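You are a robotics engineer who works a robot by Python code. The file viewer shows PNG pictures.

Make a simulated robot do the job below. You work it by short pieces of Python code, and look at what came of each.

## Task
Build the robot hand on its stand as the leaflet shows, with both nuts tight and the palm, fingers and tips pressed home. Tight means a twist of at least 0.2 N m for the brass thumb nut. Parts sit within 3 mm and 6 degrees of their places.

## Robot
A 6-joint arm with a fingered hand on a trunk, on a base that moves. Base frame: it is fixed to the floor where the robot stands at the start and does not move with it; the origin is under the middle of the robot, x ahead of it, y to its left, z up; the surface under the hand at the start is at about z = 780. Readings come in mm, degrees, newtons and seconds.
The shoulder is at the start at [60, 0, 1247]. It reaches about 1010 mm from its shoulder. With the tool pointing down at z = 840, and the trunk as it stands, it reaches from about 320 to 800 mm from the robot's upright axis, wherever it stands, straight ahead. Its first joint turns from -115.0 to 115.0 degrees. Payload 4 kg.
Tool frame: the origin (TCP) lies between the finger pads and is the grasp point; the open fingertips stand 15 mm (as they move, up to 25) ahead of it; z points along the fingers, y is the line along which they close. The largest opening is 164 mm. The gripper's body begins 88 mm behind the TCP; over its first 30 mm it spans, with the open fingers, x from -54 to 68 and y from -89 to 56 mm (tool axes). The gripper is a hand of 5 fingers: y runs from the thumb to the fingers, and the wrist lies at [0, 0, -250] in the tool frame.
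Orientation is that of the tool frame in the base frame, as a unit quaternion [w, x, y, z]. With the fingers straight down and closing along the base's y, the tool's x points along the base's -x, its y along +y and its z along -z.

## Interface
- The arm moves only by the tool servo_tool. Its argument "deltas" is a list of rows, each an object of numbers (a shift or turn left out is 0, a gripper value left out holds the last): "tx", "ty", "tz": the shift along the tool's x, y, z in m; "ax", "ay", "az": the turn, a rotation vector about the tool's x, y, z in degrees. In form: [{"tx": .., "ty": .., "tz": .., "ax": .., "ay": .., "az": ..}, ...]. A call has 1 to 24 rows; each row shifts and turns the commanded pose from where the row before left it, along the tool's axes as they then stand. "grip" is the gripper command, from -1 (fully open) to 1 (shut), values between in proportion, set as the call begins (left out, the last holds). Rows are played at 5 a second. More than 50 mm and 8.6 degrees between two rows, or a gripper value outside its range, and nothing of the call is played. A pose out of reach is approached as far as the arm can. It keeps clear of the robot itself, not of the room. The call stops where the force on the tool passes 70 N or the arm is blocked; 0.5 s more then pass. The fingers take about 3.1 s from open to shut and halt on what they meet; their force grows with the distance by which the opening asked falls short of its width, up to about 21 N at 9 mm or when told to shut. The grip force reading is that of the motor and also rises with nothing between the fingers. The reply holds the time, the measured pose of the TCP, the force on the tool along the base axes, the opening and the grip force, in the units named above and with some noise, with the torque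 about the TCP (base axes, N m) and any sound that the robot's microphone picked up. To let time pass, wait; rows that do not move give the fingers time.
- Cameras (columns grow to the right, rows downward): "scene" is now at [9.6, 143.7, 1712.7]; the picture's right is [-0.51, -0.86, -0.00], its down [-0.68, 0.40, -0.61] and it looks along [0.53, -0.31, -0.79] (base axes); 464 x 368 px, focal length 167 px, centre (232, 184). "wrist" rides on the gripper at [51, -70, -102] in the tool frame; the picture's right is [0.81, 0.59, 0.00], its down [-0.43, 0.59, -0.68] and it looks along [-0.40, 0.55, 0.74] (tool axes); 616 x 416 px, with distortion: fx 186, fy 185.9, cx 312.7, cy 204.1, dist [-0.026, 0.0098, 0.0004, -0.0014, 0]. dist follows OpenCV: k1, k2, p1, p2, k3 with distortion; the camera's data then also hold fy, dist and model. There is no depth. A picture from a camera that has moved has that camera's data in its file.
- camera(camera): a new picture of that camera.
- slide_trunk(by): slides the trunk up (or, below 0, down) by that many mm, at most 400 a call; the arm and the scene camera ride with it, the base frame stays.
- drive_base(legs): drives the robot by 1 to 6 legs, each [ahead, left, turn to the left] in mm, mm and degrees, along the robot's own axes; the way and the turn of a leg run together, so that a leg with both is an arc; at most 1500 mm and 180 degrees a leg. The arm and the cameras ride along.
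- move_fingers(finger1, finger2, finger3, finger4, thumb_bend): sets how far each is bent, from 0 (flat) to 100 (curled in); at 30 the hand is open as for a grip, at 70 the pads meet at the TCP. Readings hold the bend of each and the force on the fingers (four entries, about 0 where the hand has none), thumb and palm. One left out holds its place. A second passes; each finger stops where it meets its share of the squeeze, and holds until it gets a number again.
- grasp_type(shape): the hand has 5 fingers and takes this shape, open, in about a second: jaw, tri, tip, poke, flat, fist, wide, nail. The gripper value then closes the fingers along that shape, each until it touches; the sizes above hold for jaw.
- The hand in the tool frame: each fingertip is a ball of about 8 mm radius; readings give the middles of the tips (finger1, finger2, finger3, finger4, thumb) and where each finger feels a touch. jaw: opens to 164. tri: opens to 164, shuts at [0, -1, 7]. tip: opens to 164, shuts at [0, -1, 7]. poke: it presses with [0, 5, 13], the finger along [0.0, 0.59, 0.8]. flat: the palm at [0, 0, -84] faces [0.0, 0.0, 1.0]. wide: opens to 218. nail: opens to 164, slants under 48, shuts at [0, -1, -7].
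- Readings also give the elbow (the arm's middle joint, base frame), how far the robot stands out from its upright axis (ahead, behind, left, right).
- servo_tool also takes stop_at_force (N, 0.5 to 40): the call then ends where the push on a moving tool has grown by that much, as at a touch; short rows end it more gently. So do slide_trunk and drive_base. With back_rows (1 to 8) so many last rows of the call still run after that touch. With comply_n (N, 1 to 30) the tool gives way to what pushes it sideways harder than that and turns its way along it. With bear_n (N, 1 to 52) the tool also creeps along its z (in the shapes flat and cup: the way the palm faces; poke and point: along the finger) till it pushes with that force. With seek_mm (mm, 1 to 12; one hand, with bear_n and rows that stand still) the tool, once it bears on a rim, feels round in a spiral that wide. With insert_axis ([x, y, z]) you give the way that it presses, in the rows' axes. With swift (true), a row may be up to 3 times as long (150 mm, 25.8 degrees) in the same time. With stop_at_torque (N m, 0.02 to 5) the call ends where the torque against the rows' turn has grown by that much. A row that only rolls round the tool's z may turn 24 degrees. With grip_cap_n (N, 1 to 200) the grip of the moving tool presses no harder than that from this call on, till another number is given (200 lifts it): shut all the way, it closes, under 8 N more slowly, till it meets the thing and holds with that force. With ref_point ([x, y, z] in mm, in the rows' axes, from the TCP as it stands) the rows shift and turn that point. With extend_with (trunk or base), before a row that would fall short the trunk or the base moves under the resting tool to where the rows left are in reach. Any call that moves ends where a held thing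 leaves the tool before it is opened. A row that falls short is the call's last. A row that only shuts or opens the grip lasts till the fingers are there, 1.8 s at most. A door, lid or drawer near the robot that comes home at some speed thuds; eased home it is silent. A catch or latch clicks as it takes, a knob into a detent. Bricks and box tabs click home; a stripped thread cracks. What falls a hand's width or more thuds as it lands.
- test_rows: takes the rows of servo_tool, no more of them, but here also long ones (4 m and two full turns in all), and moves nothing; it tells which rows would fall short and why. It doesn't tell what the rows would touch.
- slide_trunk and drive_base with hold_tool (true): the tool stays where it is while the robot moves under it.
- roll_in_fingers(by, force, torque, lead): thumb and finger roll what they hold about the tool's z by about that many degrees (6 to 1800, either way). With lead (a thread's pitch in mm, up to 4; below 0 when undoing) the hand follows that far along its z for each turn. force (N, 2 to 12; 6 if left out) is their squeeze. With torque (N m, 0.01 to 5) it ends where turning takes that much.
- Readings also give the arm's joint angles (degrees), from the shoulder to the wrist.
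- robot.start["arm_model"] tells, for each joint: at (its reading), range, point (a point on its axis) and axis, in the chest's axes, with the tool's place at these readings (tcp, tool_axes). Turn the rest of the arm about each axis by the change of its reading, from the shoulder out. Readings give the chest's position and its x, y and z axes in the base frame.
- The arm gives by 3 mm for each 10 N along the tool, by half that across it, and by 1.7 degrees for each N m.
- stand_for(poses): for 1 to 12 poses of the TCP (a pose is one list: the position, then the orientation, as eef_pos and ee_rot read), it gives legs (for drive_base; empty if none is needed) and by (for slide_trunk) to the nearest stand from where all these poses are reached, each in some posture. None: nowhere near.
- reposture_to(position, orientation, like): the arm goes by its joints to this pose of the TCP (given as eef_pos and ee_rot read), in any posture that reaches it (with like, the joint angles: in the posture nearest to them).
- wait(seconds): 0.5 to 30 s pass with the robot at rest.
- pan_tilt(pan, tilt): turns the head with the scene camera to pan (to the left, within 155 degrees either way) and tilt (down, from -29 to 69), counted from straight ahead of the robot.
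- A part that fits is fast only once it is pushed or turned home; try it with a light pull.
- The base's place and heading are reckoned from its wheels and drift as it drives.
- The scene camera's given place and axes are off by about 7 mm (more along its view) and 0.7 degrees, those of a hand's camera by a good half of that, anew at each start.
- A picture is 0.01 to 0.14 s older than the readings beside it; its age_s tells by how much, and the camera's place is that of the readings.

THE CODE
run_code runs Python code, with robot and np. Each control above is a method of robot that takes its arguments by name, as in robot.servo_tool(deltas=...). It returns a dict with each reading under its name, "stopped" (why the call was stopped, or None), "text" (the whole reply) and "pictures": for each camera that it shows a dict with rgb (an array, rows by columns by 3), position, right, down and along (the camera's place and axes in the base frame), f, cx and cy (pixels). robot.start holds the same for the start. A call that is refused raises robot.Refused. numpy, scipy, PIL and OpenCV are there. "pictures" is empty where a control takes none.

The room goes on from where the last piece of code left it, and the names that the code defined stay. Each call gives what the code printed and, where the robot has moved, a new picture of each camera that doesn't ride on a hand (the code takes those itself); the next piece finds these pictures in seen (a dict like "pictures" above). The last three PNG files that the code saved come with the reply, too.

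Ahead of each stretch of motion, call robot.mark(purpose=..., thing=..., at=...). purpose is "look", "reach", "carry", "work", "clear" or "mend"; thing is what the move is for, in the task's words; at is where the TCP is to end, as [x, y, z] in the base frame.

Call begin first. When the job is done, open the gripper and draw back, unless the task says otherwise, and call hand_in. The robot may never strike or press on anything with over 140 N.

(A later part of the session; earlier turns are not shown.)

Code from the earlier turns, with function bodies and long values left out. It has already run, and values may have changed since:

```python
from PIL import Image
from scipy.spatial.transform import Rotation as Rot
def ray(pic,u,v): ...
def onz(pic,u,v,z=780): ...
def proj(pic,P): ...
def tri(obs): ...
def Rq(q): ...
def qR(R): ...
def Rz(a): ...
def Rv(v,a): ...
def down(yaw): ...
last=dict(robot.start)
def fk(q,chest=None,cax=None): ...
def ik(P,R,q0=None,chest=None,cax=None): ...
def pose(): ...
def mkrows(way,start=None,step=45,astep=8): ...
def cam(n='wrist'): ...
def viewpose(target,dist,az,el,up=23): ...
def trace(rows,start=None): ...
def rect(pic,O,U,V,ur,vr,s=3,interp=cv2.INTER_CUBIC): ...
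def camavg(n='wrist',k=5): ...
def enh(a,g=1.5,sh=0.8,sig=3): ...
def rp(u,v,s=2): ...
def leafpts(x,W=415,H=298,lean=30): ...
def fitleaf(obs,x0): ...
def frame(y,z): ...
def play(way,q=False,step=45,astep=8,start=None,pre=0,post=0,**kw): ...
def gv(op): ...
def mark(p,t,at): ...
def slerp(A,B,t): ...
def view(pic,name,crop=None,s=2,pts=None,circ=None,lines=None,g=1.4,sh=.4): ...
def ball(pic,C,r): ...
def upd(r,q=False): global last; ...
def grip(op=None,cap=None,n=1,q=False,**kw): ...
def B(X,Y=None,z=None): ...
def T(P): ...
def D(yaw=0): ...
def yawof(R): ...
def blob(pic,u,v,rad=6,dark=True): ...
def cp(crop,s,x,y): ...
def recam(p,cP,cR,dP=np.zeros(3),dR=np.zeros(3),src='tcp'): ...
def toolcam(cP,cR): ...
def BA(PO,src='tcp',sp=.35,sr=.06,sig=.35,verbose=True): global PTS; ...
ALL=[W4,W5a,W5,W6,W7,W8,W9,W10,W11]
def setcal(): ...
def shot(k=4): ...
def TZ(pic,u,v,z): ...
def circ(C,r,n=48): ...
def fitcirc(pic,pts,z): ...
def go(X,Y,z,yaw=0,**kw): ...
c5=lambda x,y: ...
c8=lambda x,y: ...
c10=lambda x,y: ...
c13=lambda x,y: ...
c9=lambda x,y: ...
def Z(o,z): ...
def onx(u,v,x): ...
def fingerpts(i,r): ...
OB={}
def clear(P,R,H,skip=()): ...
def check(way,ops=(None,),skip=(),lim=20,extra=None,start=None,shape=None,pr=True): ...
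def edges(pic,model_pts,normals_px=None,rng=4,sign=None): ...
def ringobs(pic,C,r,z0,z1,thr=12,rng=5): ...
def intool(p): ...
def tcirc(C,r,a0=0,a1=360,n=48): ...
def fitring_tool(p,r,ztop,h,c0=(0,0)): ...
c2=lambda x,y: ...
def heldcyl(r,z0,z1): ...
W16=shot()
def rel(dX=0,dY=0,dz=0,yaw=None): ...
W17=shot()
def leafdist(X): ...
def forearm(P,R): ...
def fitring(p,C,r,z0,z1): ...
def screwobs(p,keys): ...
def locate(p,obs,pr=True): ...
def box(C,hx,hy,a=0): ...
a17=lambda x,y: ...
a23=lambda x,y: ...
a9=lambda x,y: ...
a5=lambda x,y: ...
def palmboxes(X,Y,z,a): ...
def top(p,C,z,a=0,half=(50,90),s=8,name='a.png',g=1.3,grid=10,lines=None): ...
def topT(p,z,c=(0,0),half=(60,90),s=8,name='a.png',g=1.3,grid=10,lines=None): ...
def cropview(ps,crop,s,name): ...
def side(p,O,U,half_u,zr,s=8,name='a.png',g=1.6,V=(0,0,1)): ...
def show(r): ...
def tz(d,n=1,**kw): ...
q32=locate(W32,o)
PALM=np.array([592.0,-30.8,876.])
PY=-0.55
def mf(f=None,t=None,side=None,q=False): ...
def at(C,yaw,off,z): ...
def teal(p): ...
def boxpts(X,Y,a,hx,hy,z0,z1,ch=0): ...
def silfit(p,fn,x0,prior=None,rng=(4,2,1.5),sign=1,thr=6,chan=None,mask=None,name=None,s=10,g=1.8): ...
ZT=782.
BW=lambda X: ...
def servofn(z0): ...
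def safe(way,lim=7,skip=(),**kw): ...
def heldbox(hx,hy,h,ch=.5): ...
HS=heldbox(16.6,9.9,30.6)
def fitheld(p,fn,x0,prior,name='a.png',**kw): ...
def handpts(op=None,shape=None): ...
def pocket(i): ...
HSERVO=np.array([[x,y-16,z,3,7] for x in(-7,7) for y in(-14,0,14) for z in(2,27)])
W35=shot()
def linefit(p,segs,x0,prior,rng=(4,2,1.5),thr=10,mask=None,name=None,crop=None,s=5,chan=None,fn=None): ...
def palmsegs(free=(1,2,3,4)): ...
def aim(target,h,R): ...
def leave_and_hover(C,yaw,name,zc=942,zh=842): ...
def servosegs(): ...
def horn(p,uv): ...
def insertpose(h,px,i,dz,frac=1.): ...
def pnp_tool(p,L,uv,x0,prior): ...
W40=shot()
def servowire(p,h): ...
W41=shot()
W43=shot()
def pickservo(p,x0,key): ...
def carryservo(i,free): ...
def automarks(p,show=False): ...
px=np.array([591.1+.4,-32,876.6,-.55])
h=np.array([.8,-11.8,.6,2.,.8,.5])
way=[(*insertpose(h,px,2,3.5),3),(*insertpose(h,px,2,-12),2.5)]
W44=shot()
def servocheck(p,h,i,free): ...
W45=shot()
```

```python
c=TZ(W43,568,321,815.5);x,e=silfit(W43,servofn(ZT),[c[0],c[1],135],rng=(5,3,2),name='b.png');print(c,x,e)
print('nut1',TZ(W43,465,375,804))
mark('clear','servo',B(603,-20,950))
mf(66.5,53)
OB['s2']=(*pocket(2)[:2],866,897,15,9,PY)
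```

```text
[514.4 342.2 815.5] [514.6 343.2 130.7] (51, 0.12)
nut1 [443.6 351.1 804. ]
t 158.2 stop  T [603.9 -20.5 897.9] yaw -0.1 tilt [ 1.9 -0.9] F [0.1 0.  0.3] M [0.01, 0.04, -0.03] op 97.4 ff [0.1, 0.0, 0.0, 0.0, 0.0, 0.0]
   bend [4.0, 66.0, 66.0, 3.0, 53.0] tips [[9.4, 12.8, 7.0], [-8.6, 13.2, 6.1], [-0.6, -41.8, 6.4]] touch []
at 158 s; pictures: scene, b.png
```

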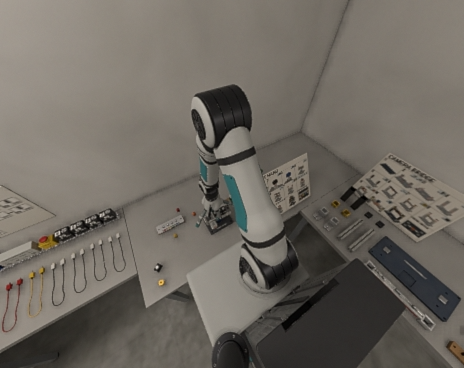

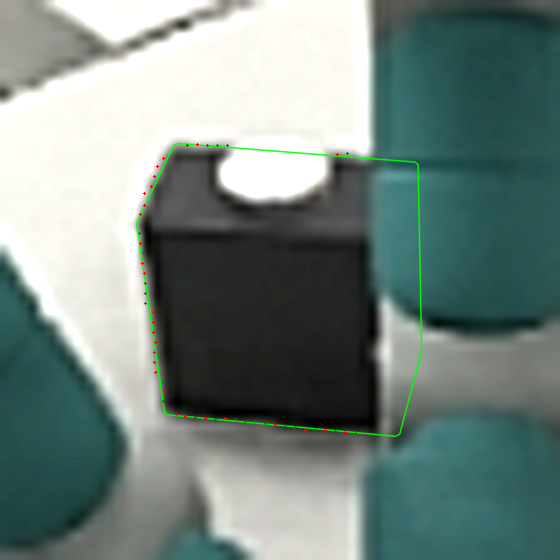

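```python
OB['servoC']=(514.6,343.2,780,816,17,10,130.7);OB['nut1']=(443.6,351,780,805,12,12,0)
leave_and_hover((514.6,343.2),130.7,'servo',zc=948)
W46=shot();view(W46,'a.png');None
```

```text
clearance {'palm': (11.1, 'th'), 'servoC': (13.1, 'f3')}
t 163.3 stop  T [505.5 353.8 840.3] yaw 130.6 tilt [ 0.2 -0.4] F [ 0.4 -0.8  0.2] M [0.04, -0.03, 0.03] op 97.4 ff [0.0, 0.0, 0.0, 0.0, 0.0, 0.0]
at 163 s; pictures: scene, a.png
```

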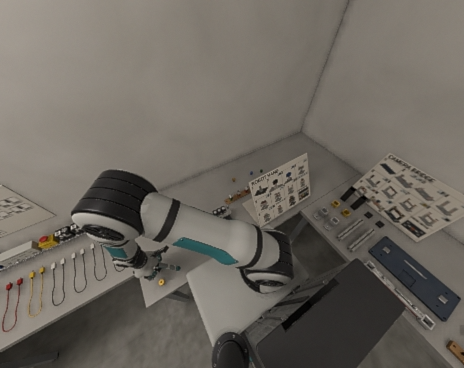

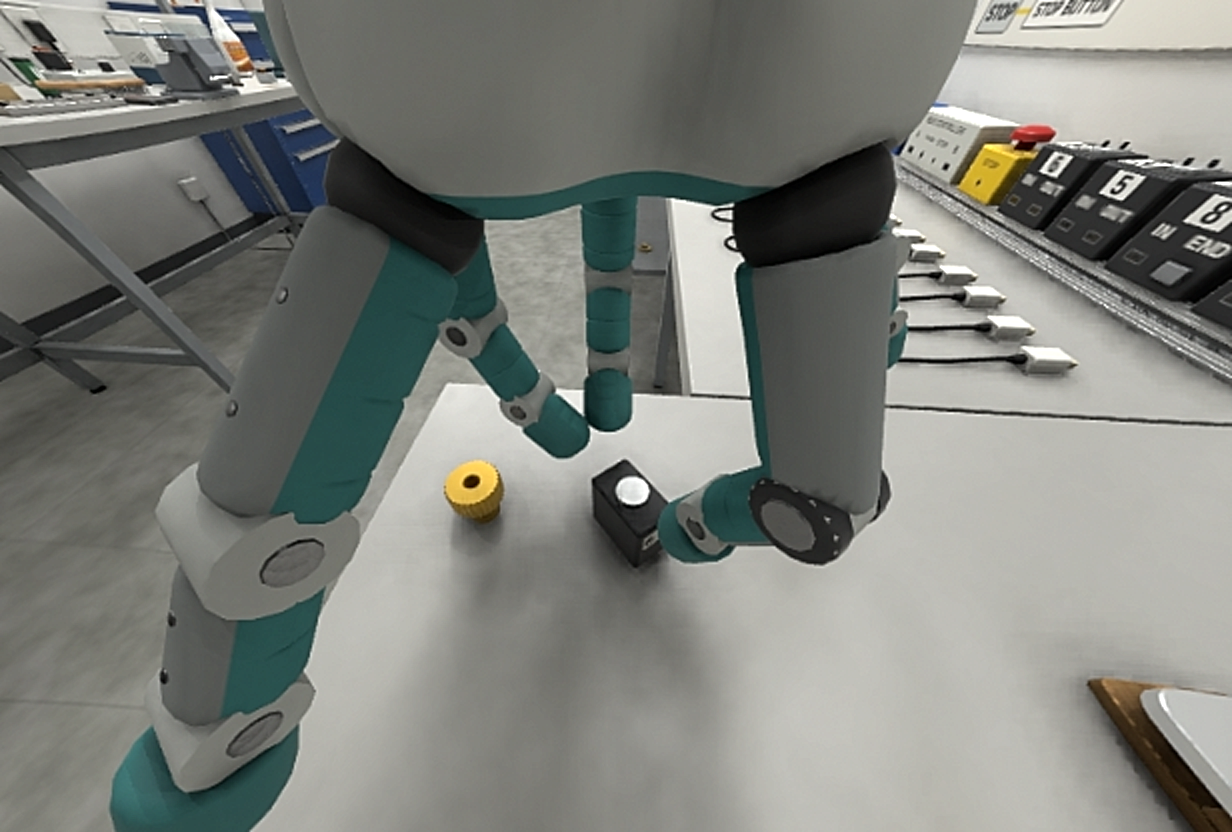

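```python
c=TZ(W46,632,491,815.5)
pickservo(W46,[c[0],c[1],130.7],'servoC')
def carryservo(i,zh=914):
    mark('carry','servo',at(pocket(i),PY,(0,-14),897)[0])
    mf(side=0);p=shot();h0=fitheld(p,HS,[0,-14,-1.5,0,0,0],[5,5,1.5,8,4,4],name=None,rng=(4,2,1.5))
    t=T(pose()[0]);y0=yawof(pose()[1]);w=at(pocket(i),PY,(h0[0],h0[1]),zh);tw=T(w[0])
    way=[(B(t[0],t[1],830),D(y0),10),(B(t[0]*.6+tw[0]*.4,t[1]*.7+tw[1]*.3,935),D(y0*.55)),(B(tw[0],tw[1]+75,972),D(y0*.1)),(w[0]+[0,0,54],w[1],40),(*w,14)]
    safe(way,4,extra=HSERVO,skip=('s1','s2','s3','s4'));play(way,astep=8.5)
    return h0
h0=carryservo(1)
W47=shot();view(W47,'a.png');print(list(automarks(W47)))
```

```text
servo [516.81, 344.14, 131.01] (104, 0.26)
clearance {}
t 165.1 stop  T [507.  356.7 811.4] yaw 131.2 tilt [-0.   0.3] F [ 0.6  0.3 -0.5] M [-0.03, -0.01, 0.0] op 97.4 ff [0.0, 0.0, 0.0, 0.0, 0.0, 0.0]
t 166.7 stop  T [506.9 356.6 811.6] yaw 131.2 tilt [0.1 0.2] F [-0.6  0.6  0.6] M [-0.01, 0.0, -0.01] op 30.3 ff [0.0, 8.9, 7.5, 0.1, 11.0, 0.0]
   tips [[5.7, 7.3, 6.6], [-6.9, 8.4, 7.4], [0.1, -37.0, 6.7]] touch [None, [4.7, 3.7, 7.3], [-3.9, 3.7, 6.3], None, [-0.8, -32.2, 7.3]]
t 167.6 stop  T [507.  356.7 811.6] yaw 131.2 tilt [-0.   0.3] F [-0.  -0.9 -0.4] M [-0.04, -0.01, 0.0] op 91.0 ff [0.0, 6.9, 6.8, 0.0, 9.8, 0.0]
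   bend [12.0, 68.0, 68.0, 15.0, 56.0] tips [[5.8, 9.1, 7.1], [-6.7, 9.0, 7.0], [-0.2, -35.9, 5.9]] touch [[4.0, 4.3, 7.1], [-4.8, 4.9, 7.6], [0.3, -30.5, 7.0]]
held [-0.75, -12.58, 1.31, 1.89, -0.31, 0.79] (89, 0.14)
clearance {'palm': (8.0, 'held'), 'tblock': (9.7, 'held'), 'studR': (12.5, 'f4'), 'studLs': (13.5, 'held')}
t 172.5 stop  T [604.9   6.5 914.4] yaw -0.7 tilt [-0.   0.2] F [ 1.1 -0.4 -0.3] M [0.04, -0.01, -0.04] op 91.3 ff [0.0, 6.8, 6.9, 0.1, 9.6, 0.0]
['sFL']
at 173 s; pictures: scene, c.png, a.png
```

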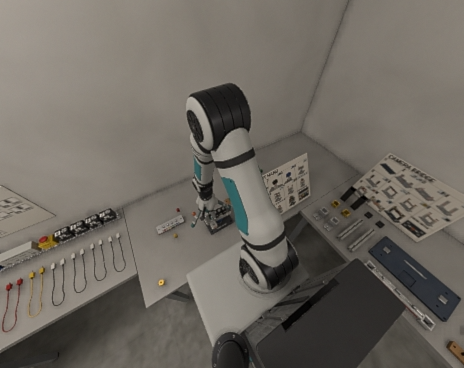

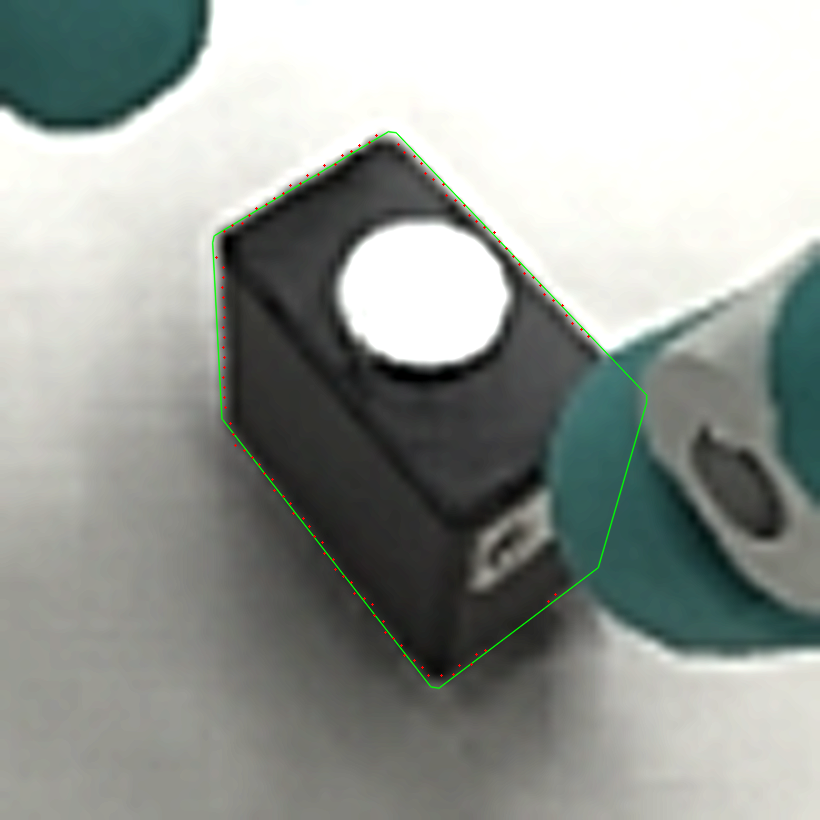

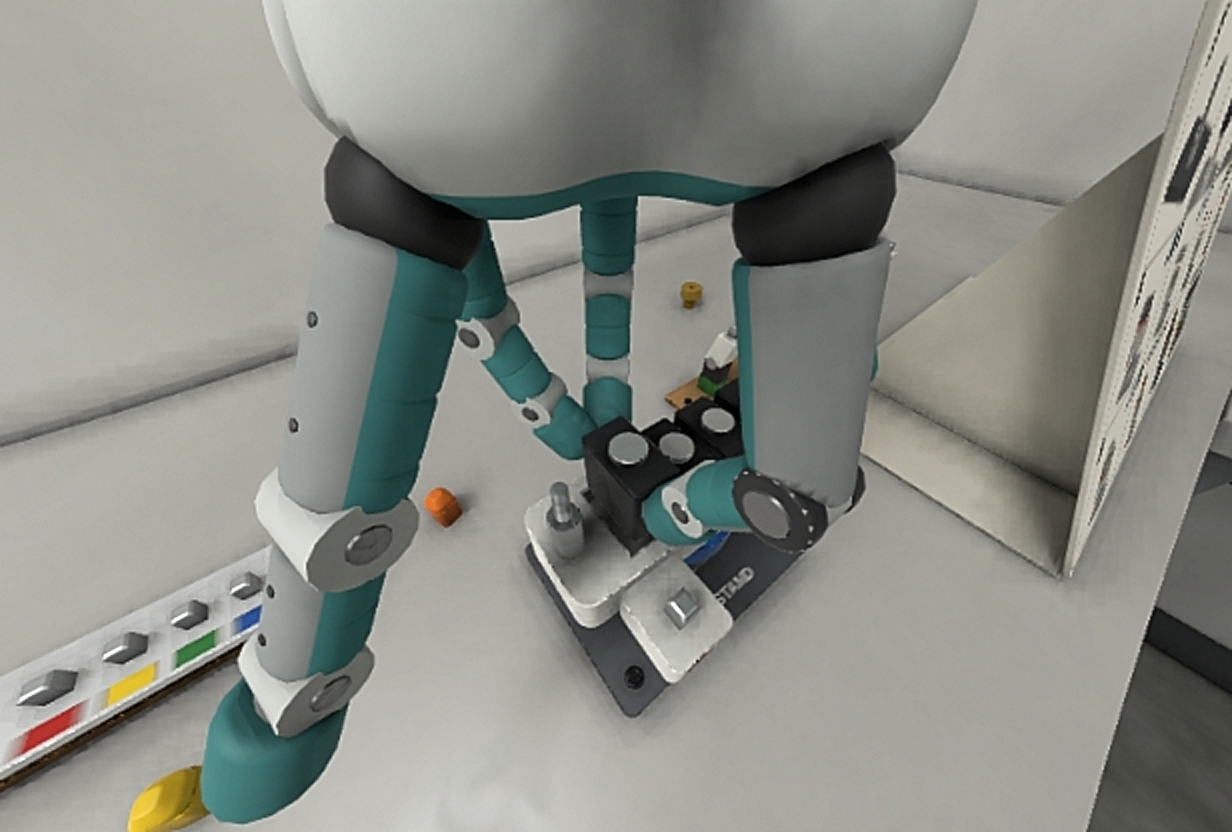

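```python
Wh3=ALL[[i for i,a in enumerate(ALL) if a is W44][0]-1];Wh2=ALL[[i for i,a in enumerate(ALL) if a is W40][0]-1]
def patches(items,s=12,R=20,name='a.png',g=1.5):
    ims=[];org=[]
    for p,X in items:
        u,v=proj(p,B(X))[0];cu,cv=2*int(615.5-u),2*int(415.5-v);cu=int(np.clip(cu,2*R,1232-2*R));cv=int(np.clip(cv,2*R,832-2*R));crop=(cu-2*R,cv-2*R,cu+2*R,cv+2*R);org.append(crop);ims.append(view(p,None,crop,s,pts=[B(X)],g=g))
    n=max(1,1500//ims[0].shape[1]);ims+=[ims[0]*0]*(-len(ims)%n)
    Image.fromarray(np.vstack([np.hstack(ims[i:i+n]) for i in range(0,len(ims),n)])).save(name);return org
def bypalm(p,free):
    x,e=linefit(p,palmsegs(free),[*PALM,PY],[2,2,.8,.3]);q=dict(p);q['position']=p['position']-B(x[:3]-PALM);return q
L32,L35,Lh2,Lh3,L41=q32,bypalm(W35,(1,2,3)),bypalm(Wh2,(1,2)),bypalm(Wh3,(1,)),bypalm(W41,(1,2))
SL=PALM+Rz(PY)@[0,66.5,42];PEG=PALM+Rz(PY)@[-42,45,2]
o1=patches([(p,SL) for p in (L32,Lh2,Lh3,L41,W47)],s=10,R=15,name='a.png');o2=patches([(p,PEG) for p in (L32,L35,Lh2,Lh3,W47)],s=7,R=21,name='b.png')
```

```text
at 173 s; pictures: a.png, b.png
```

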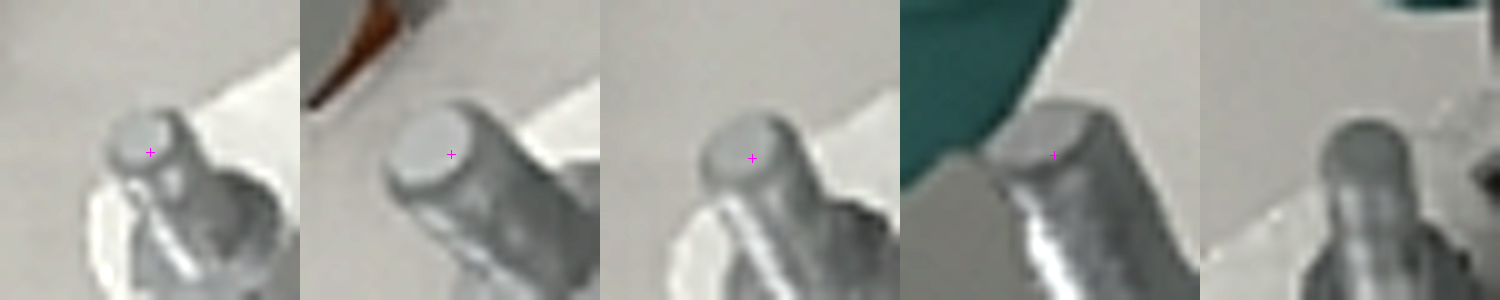

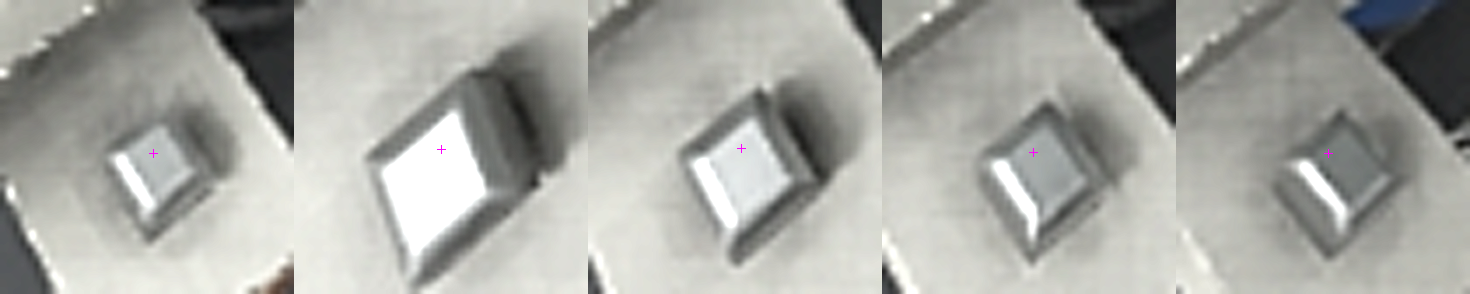

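```python
def pk(org,s,R,i,x,y,ncol=5): w=2*R*s;return cp(org[i][:2],s,x-(i%ncol)*w,y-(i//ncol)*w)
ps=(L32,Lh2,Lh3,L41);X,e=tri([(p,*pk(o1,10,15,i,*xy)) for i,(p,xy) in enumerate(zip(ps,((142,141),(432,147),(742,147),(1045,135))))]);print(T(X),e,Rz(PY).T@(T(X)-PALM));PTS['SL']=T(X)
ps=(L32,L35,Lh2,Lh3);X,e=tri([(p,*pk(o2,7,21,i,*xy)) for i,(p,xy) in enumerate(zip(ps,((161,165),(440,178),(748,166),(1047,168))))]);print(T(X),e,Rz(PY).T@(T(X)-PALM));PTS['PEG']=T(X)
o=automarks(W47);o.update(SL=pk(o1,10,15,4,1366,149),PEG=pk(o2,7,21,4,1347,166),nut2=rp(692,286),LBL=rp(1067,577));q=locate(W47,o)
print(linefit(q,[s for s in palmsegs((1,))][1:3],[*PALM,PY],[1,1,.1,.1]))
px=np.r_[PALM-(T(q['tcpfit'][0])-T(W47['tcp'][0])),PY];print(px)
tg=px[:3]+Rz(px[3])@[0,37.7,0]
view(W47,'a.png',(550,400,710,600),10,g=2.2,sh=.2,lines=servowire(W47,h0)+[box(tg,17.9,10.75,px[3])]);None
```

```text
[592.8  35.9 919.4] [0.1, 0.3, 0.0, 0.2] [ 0.2 66.7 43.4]
[548.5  14.8 880.6] [0.0, 0.3, 0.1, 0.3] [-43.9  45.2   4.6]
fit T [605.66, 6.99, 915.09] shift [0.7 0.5 0.7] rot [-0.16, 0.08, 0.09] res [-0.2  0.5  0.6 -0.  -0.4 -0.3 -0.2 -0.4 -0.   0.2]
(array([592. , -30.4, 876. ,  -0.5]), (29, 0.34))
[591.3 -31.3 875.3  -0.6]
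at 173 s; pictures: a.png
```

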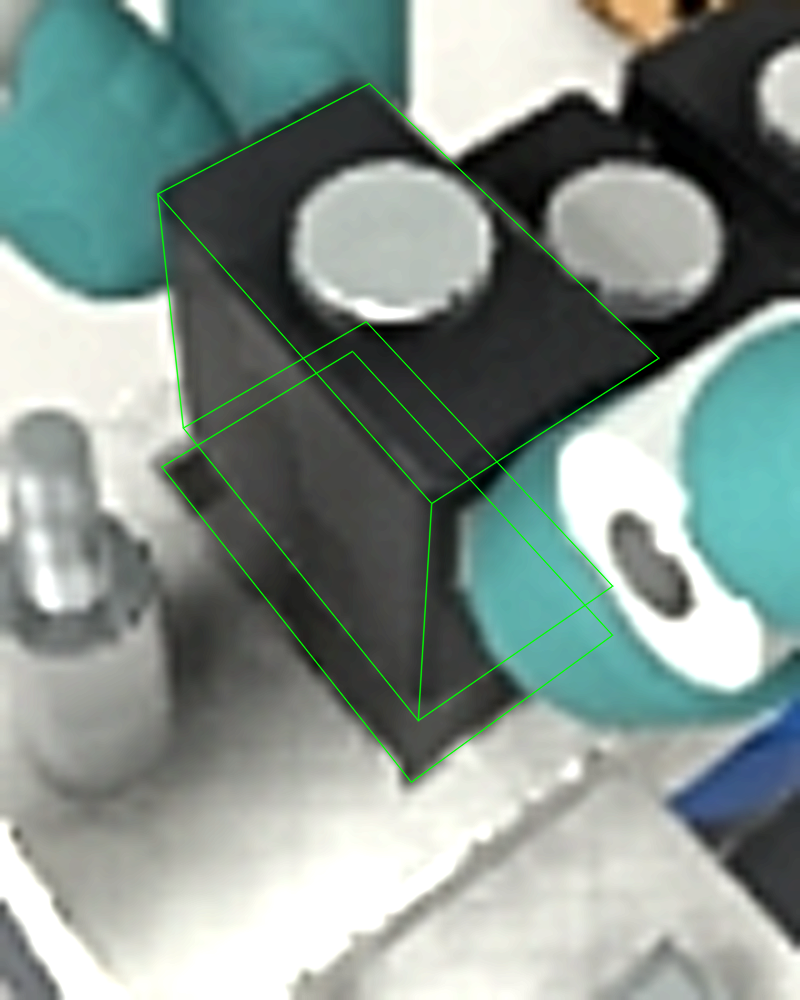

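```python
h=np.array([-.45,-13.,.6,1.9,-.3,.6]);px[1]+=.25
b=h[:3]+Rot.from_rotvec(h[3:],degrees=True).apply([0,0,30.6]);tg=px[:3]+Rz(px[3])@[0,37.7,0];Rg=D(PY+.5)
print(T(aim(tg,b,Rg)[0])-T(pose()[0]))
way=[(*aim(tg+[0,0,3.5],b,Rg),2.5),(*aim(tg+[0,0,-12],b,Rg),2.5)];check(way,lim=12)
play(way,stop_at_force=4)
W48=shot();view(W48,'a.png',(480,380,780,640),6,g=1.8);None
```

```text
[ 0.7  0.7 -7.9]
clearance {'tblock': (2.3, 'th'), 'palm': (2.9, 'f2'), 's2': (3.9, 'f3'), 'studR': (6.9, 'f4'), 'studRs': (8.5, 'f4')}
t 174.8 stop stopped in row 9: the force on the tool changed by as much as was aske T [604.    6.8 898.6] yaw -0.2 tilt [-0.2  0.1] F [-2.3 -0.7  0.8] M [-0.0, 0.03, 0.0] op 91.3 ff [0.1, 7.0, 6.8, 0.0, 11.7, 0.0]
at 175 s; pictures: scene, a.png
```

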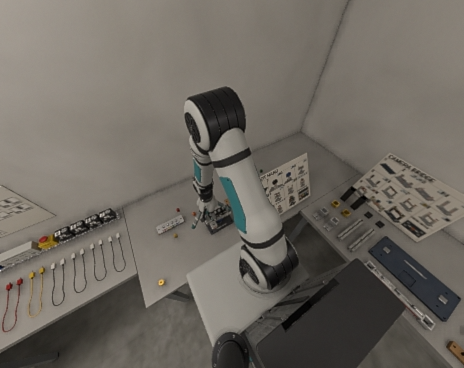

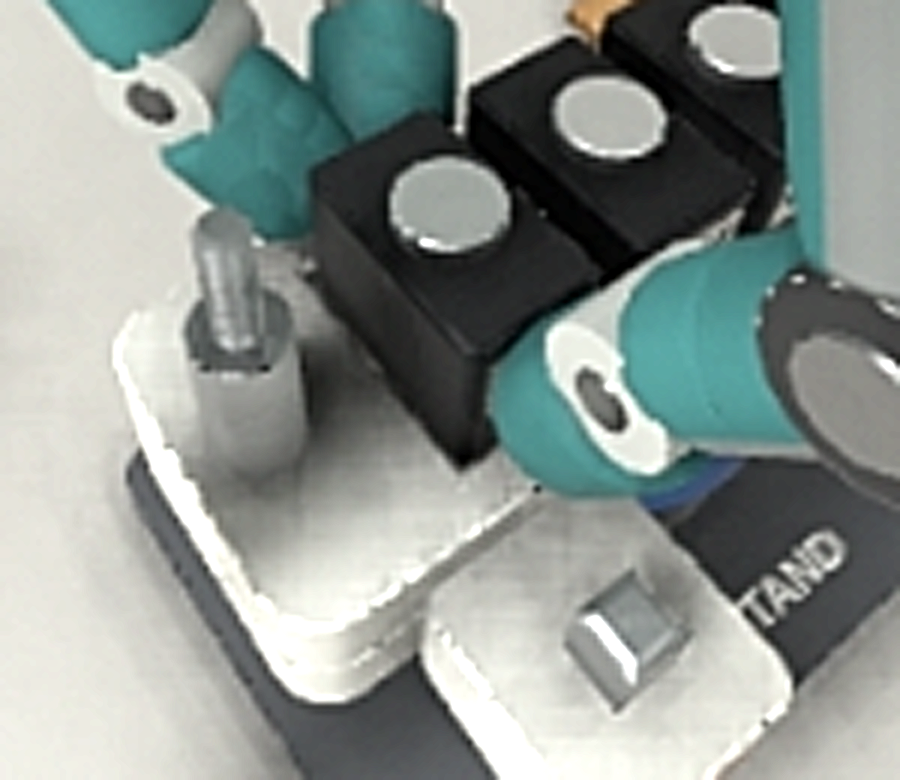

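```python
mark('clear','servo',B(604,7,945))
mf(66,52.5)
OB['s1']=(*pocket(1)[:2],866,897,15,9,PY)
t=T(pose()[0]);R=pose()[1]
way=[(B(t[0],t[1],t[2]+20),R,10),(B(t[0],t[1]+3,946),D(0),25)]
safe(way,3,skip=('s1','s2','s3','s4','tblock'));play(way)
W49=shot();view(W49,'a.png',(400,380,850,760),5)
mark('reach','plate',B(711,220,808))
way=[(B(650,110,945),D(0)),(B(700,214,880),D(0)),(B(708,219,842),D(0),20)]
safe(way,7,ops=(None,72),shape='tip');play(way,grip=gv(72))
W50=shot();view(W50,'b.png');print(last['fingertips'],last['shape'])
```

```text
t 176.1 stop  T [604.1   6.5 898.7] yaw -0.2 tilt [-0.1  0.1] F [ 0.2  0.1 -0.4] M [0.01, 0.02, -0.02] op 97.1 ff [0.0, 0.0, 0.0, 0.0, 0.1, 0.1]
   bend [1.0, 66.0, 66.0, 4.0, 52.0] tips [[8.8, 13.3, 7.0], [-9.4, 13.3, 6.9], [0.2, -44.4, 6.9]] touch []
clearance {'studR': (11.0, 'f4'), 'palm': (12.2, 'f3'), 'studRs': (14.9, 'f4')}
t 177.4 stop  T [605.7  10.5 946.5] yaw 0.3 tilt [0. 0.] F [ 0.  -0.3 -0.2] M [-0.0, -0.04, -0.02] op 100.7 ff [0.0, 0.0, 0.0, 0.1, 0.1, 0.0]
clearance {'pegs': (12.7, 'f2')}
t 179.5 stop  T [709.6 219.  838.9] yaw -0.2 tilt [-0.2 -0.3] F [-0.2  0.4  0. ] M [0.0, 0.0, 0.02] op 70.9 ff [0.0, 0.0, 0.0, 0.1, 0.0, 0.0]
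[[112.4, -36.7, -9.6], [26.2, 35.6, 6.6], [-26.0, 36.2, 7.8], [-109.7, -35.3, -8.3], [-0.1, -43.6, 6.5]] tip
at 179 s; pictures: scene, a.png, b.png
```

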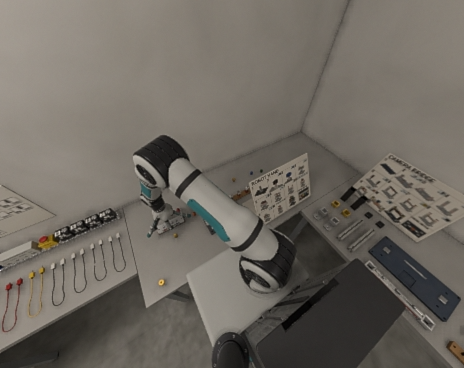

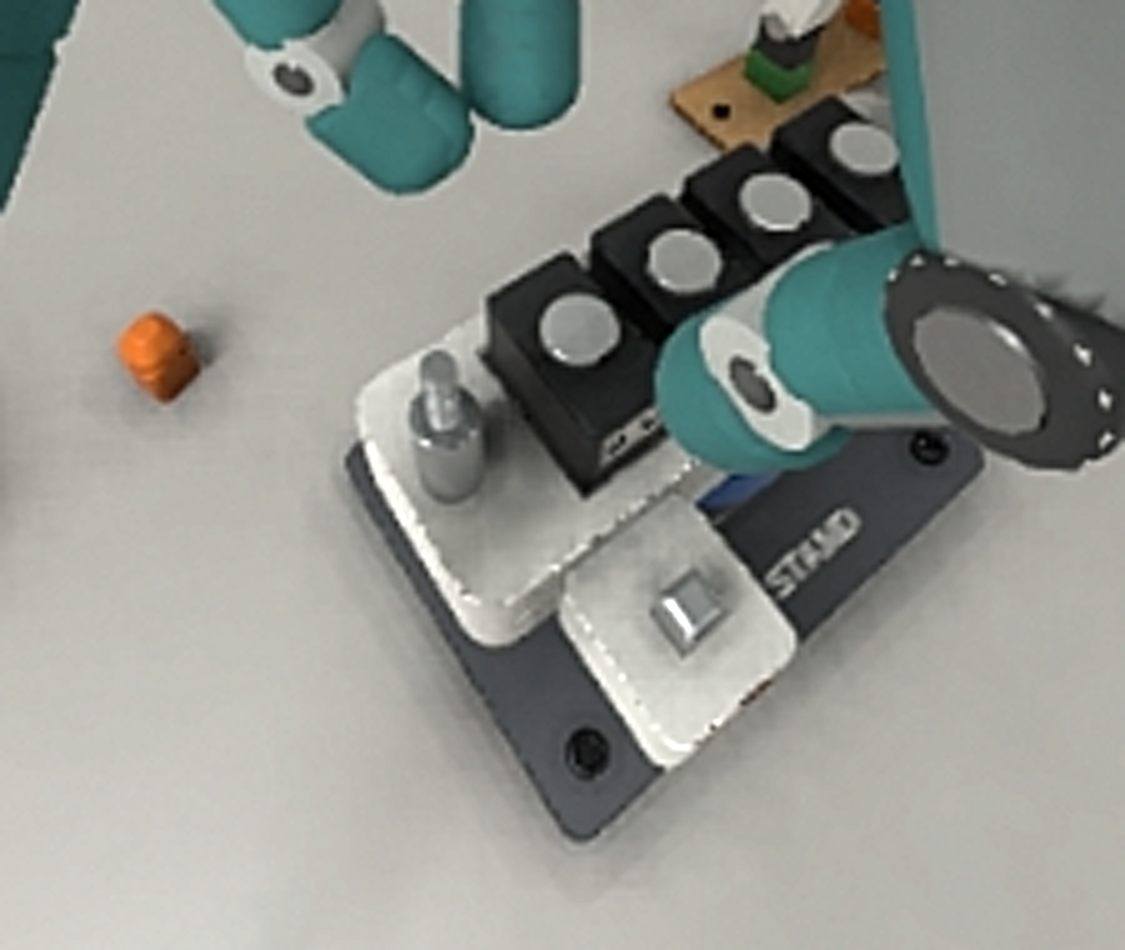

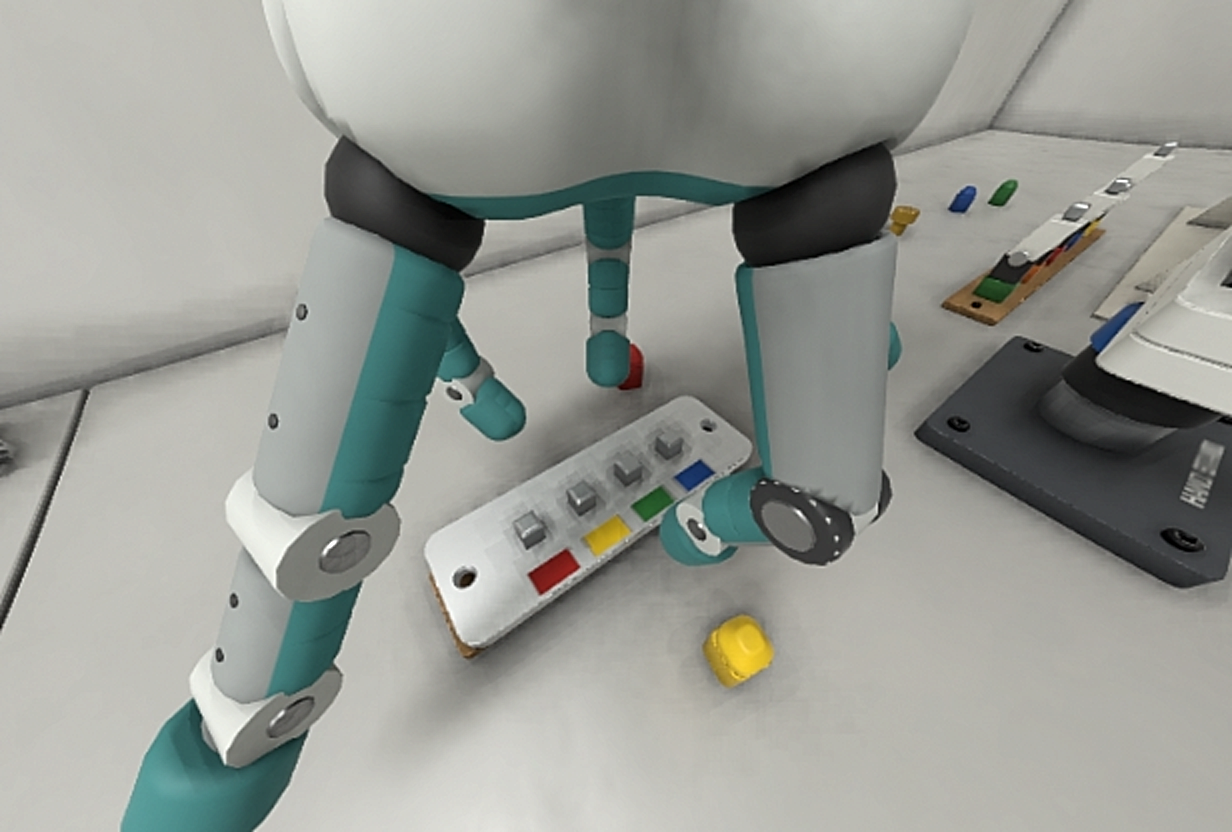

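```python
o=screwobs(W50,('sBL','sFL','sBR'));o['holeR']=blob(W50,*rp(708,426),5.5);q50=locate(W50,o)
top(q50,(708,219.7),803.2,0,(40,90),8,'a.png')
a=side(q50,B(683,219.7,0),B(0,-1,0),90,(775,815),8,None);b=side(locate(W17,screwobs(W17,('sBL','sFL','rack')),False),B(683,170,0),B(0,-1,0),45,(775,815),8,None);c=side(locate(W16,screwobs(W16,('sBL','sFL','sFR','rack')),False),B(683,170,0),B(0,-1,0),45,(775,815),8,None)
Image.fromarray(np.vstack([a,np.hstack([b,c])])).save('b.png')
view(W43,'c.png',(880,290,1040,420),10);None
```

```text
fit T [709.33, 217.3, 839.47] shift [-0.3 -1.7  0.6] rot [0.22, 0.07, 0.11] res [ 1.3 -0.1 -0.6 -0.2  0.4  0.1 -0.8  0.4]
at 179 s; pictures: a.png, b.png, c.png
```

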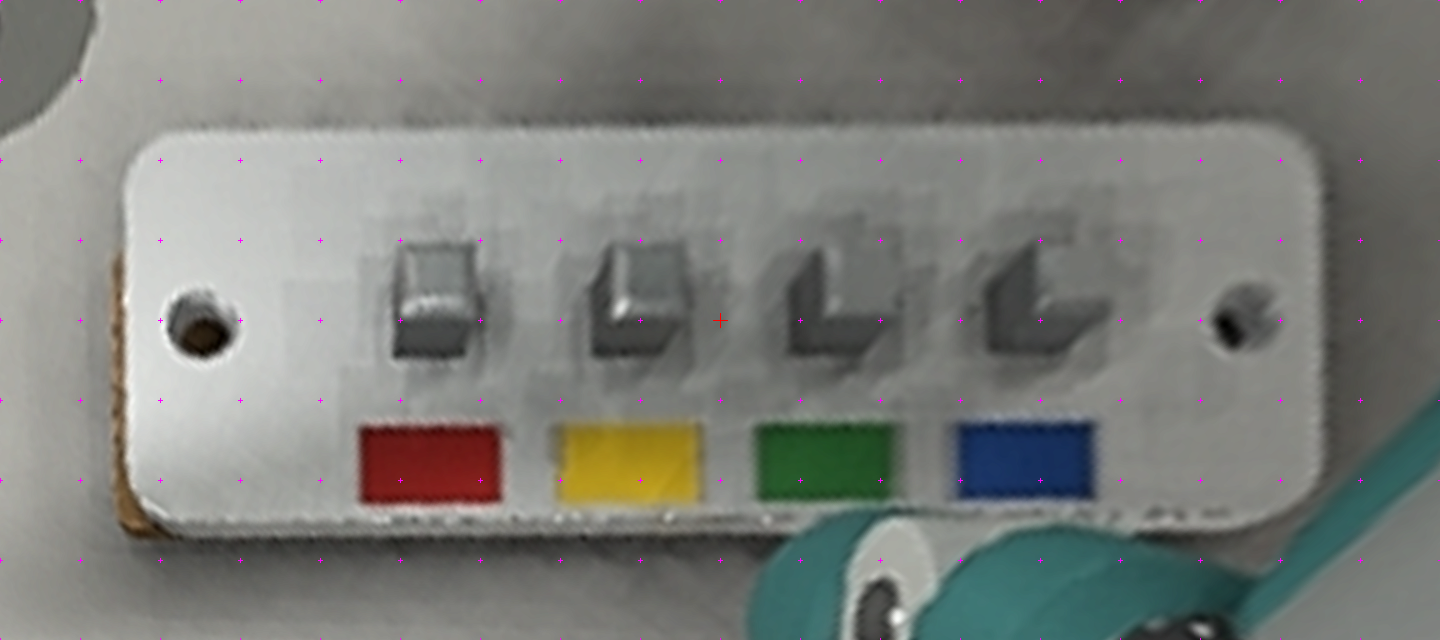

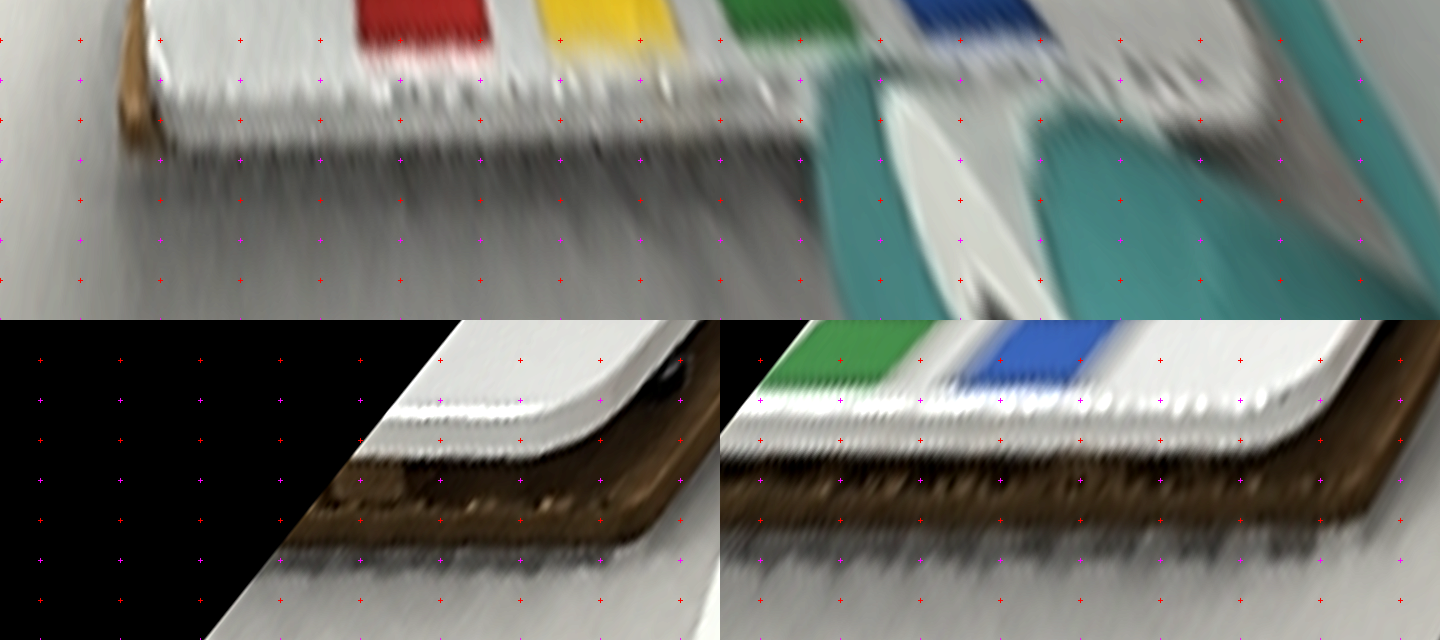

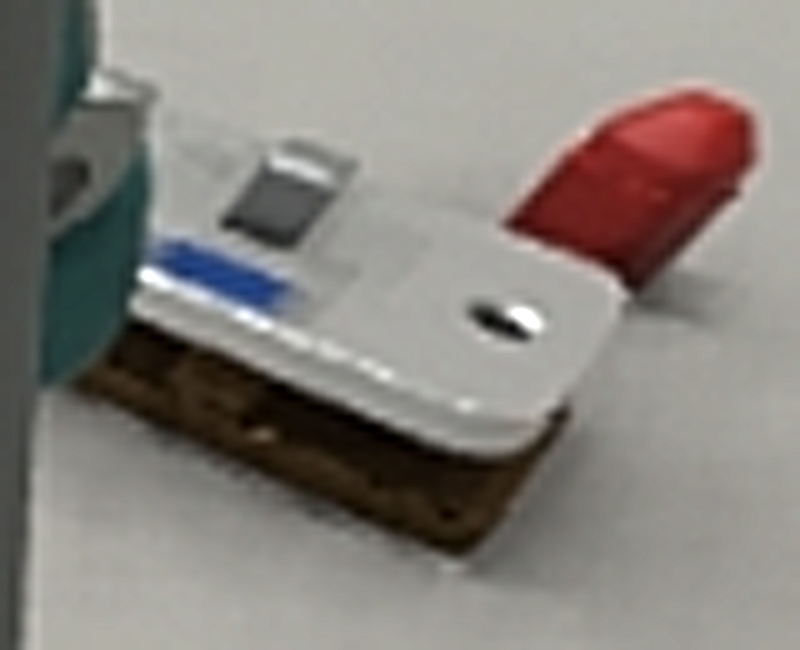

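```python
sh=T(q50['tcpfit'][0])-T(W50['tcp'][0]);c=np.array([707.7+.5,219.2-.3,0])-sh
for k in('plate','pegs'): del OB[k]
w=at(c,.4,(0,-4),806.2);way=[(w[0]+[0,0,16],w[1],12),(*w,6)];safe(way,6)
play(way,stop_at_force=3)
grip(cap=14,n=3)
W51=shot();view(W51,'a.png');topT(W51,3.4,(0,-4),(40,90),name='b.png');None
```

```text
clearance {}
t 181.2 stop  T [711.7 219.5 807.1] yaw 0.2 tilt [0.2 0.3] F [-0.7  0.1  0.2] M [0.0, 0.0, 0.02] op 70.9 ff [0.0, 0.0, 0.0, 0.1, 0.1, 0.0]
t 183.9 stop  T [712.  219.3 807.5] yaw 0.2 tilt [0.2 0.3] F [0.6 0.4 0.3] M [-0.02, -0.04, -0.05] op 52.3 ff [0.0, 7.3, 6.8, 0.0, 14.2, 0.0]
   tips [[18.5, 28.3, 6.5], [-19.1, 28.1, 5.9], [0.0, -32.1, 5.9]] touch [None, [18.7, 23.1, 6.0], [-19.5, 23.3, 6.0], None, [-0.3, -27.1, 5.8]]
at 184 s; pictures: scene, a.png, b.png
```

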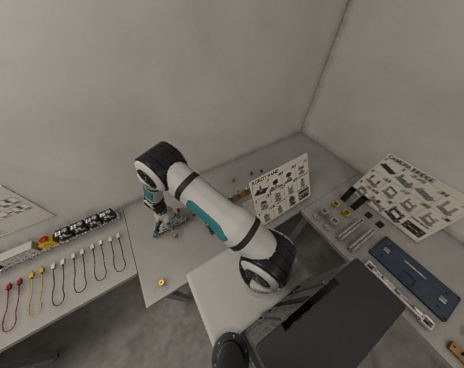

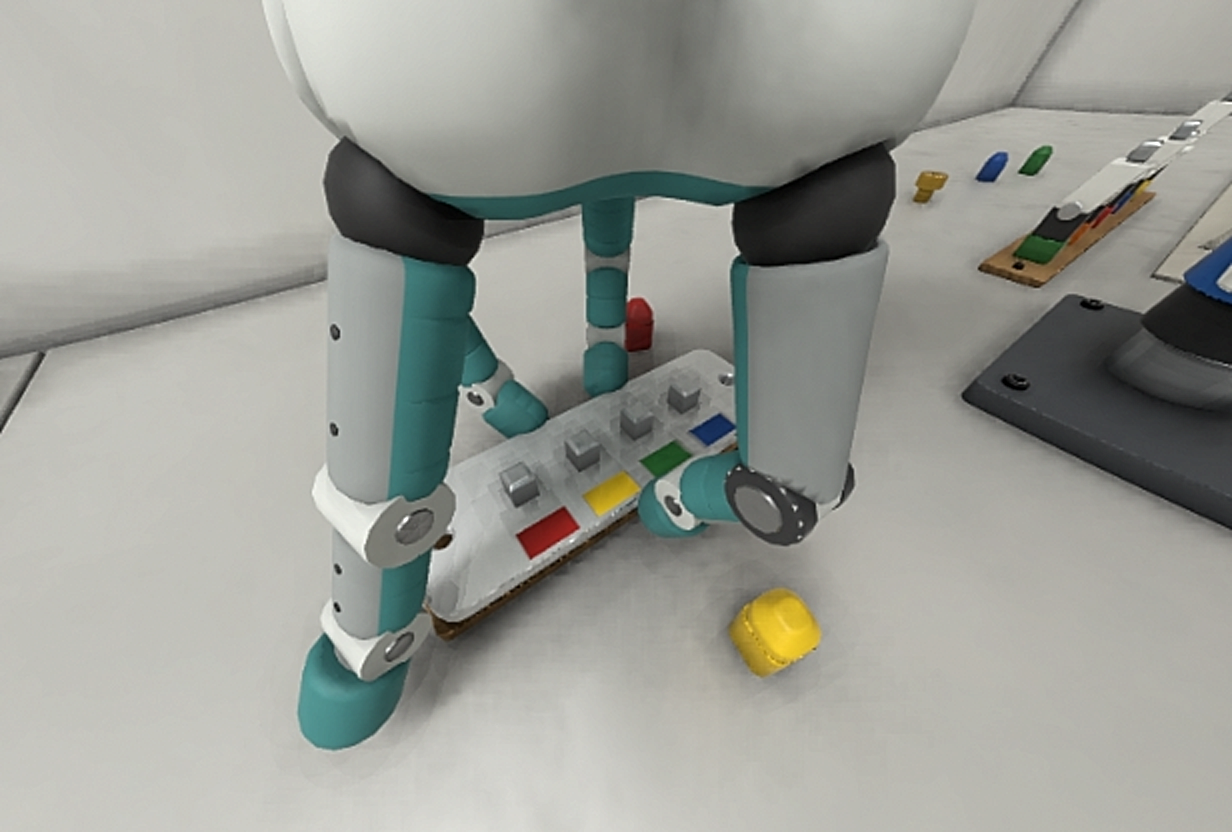

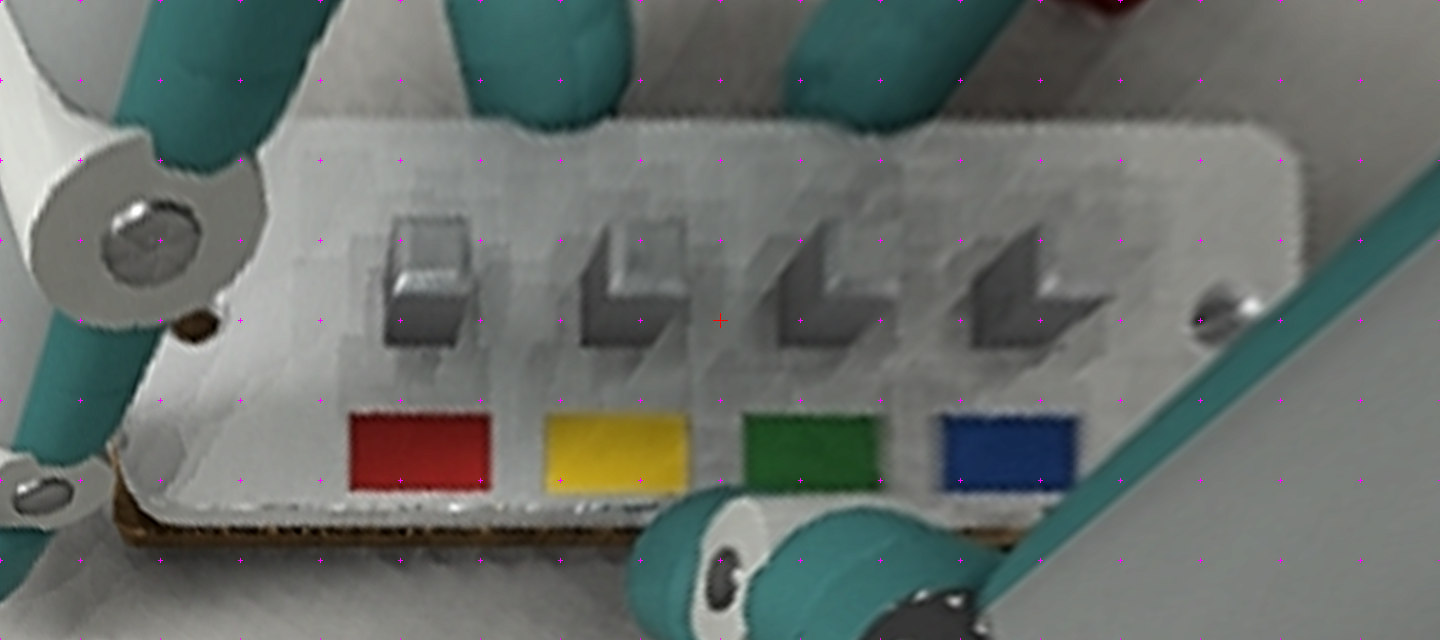

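```python
def negsat(a): return -(a.max(2)-a.min(2))*1.5
def patchsegs(which=(1,2,3,4)):
    s=[]
    for i in which:
        c=37.5-25*(i-1);a,b,w=-13.0,-22.7,8.85
        s+=[((a,c-w,0),(a,c+w,0),(-1,0,0)),((b,c-w,0),(b,c+w,0),(1,0,0)),((b,c+w,0),(a,c+w,0),(0,-1,0)),((b,c-w,0),(a,c-w,0),(0,1,0))]
    return s
SWAP=np.array([[0,1,0],[1,0,0],[0,0,-1.]])  # part axes (back,left,up) -> tool axes
heldfn=lambda x,L:(L@SWAP.T)@Rot.from_rotvec(x[3:6],degrees=True).as_matrix().T+x[:3]
def fitplate_tool(p,x0,name=None):
    x,e=linefit(intool(p),patchsegs(),x0,[3,3,2,1.,2,2],chan=negsat,thr=5,fn=heldfn,name=name,crop=(480,380,760,600),s=8);print('plate in hand',np.round(x,2).tolist(),e);return x
hp=fitplate_tool(W51,[0,-2,5,0,0,0],'b.png')
HPLATE=np.array([[x,y-2,8.3,3,7] for x in np.linspace(-73,73,25) for y in(-22,-11,0,11,22)])
t=T(pose()[0]);w=at(PALM,PY,(hp[0],hp[1]),937)
way=[(B(t[0],t[1],825),D(0),6),(B(690,190,930),D(0),35),(B(620,60,958),D(PY),35),(w[0]+[0,0,18],w[1],30),(*w,9)]
safe(way,4,extra=HPLATE);mark('carry','plate',w[0]-[0,0,26]);play(way)
W52=shot();view(W52,'a.png');hp=fitplate_tool(W52,hp,'b.png')
```

```text
plate in hand [-0.1, -1.9, 5.2, 0.02, 0.25, -0.11] (162, 0.25)
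clearance {'studL': (7.7, 'held'), 'studR': (7.7, 'held')}
t 187.9 stop  T [593.9 -30.5 938.5] yaw -0.2 tilt [-0.1 -0.1] F [-0.4  0.7 -1.1] M [-0.03, 0.01, 0.02] op 51.9 ff [0.0, 8.1, 7.5, 0.1, 15.5, 0.0]
plate in hand [0.05, -3.17, 5.14, -0.07, 0.04, -0.36] (162, 0.24)
at 188 s; pictures: scene, a.png, b.png
```

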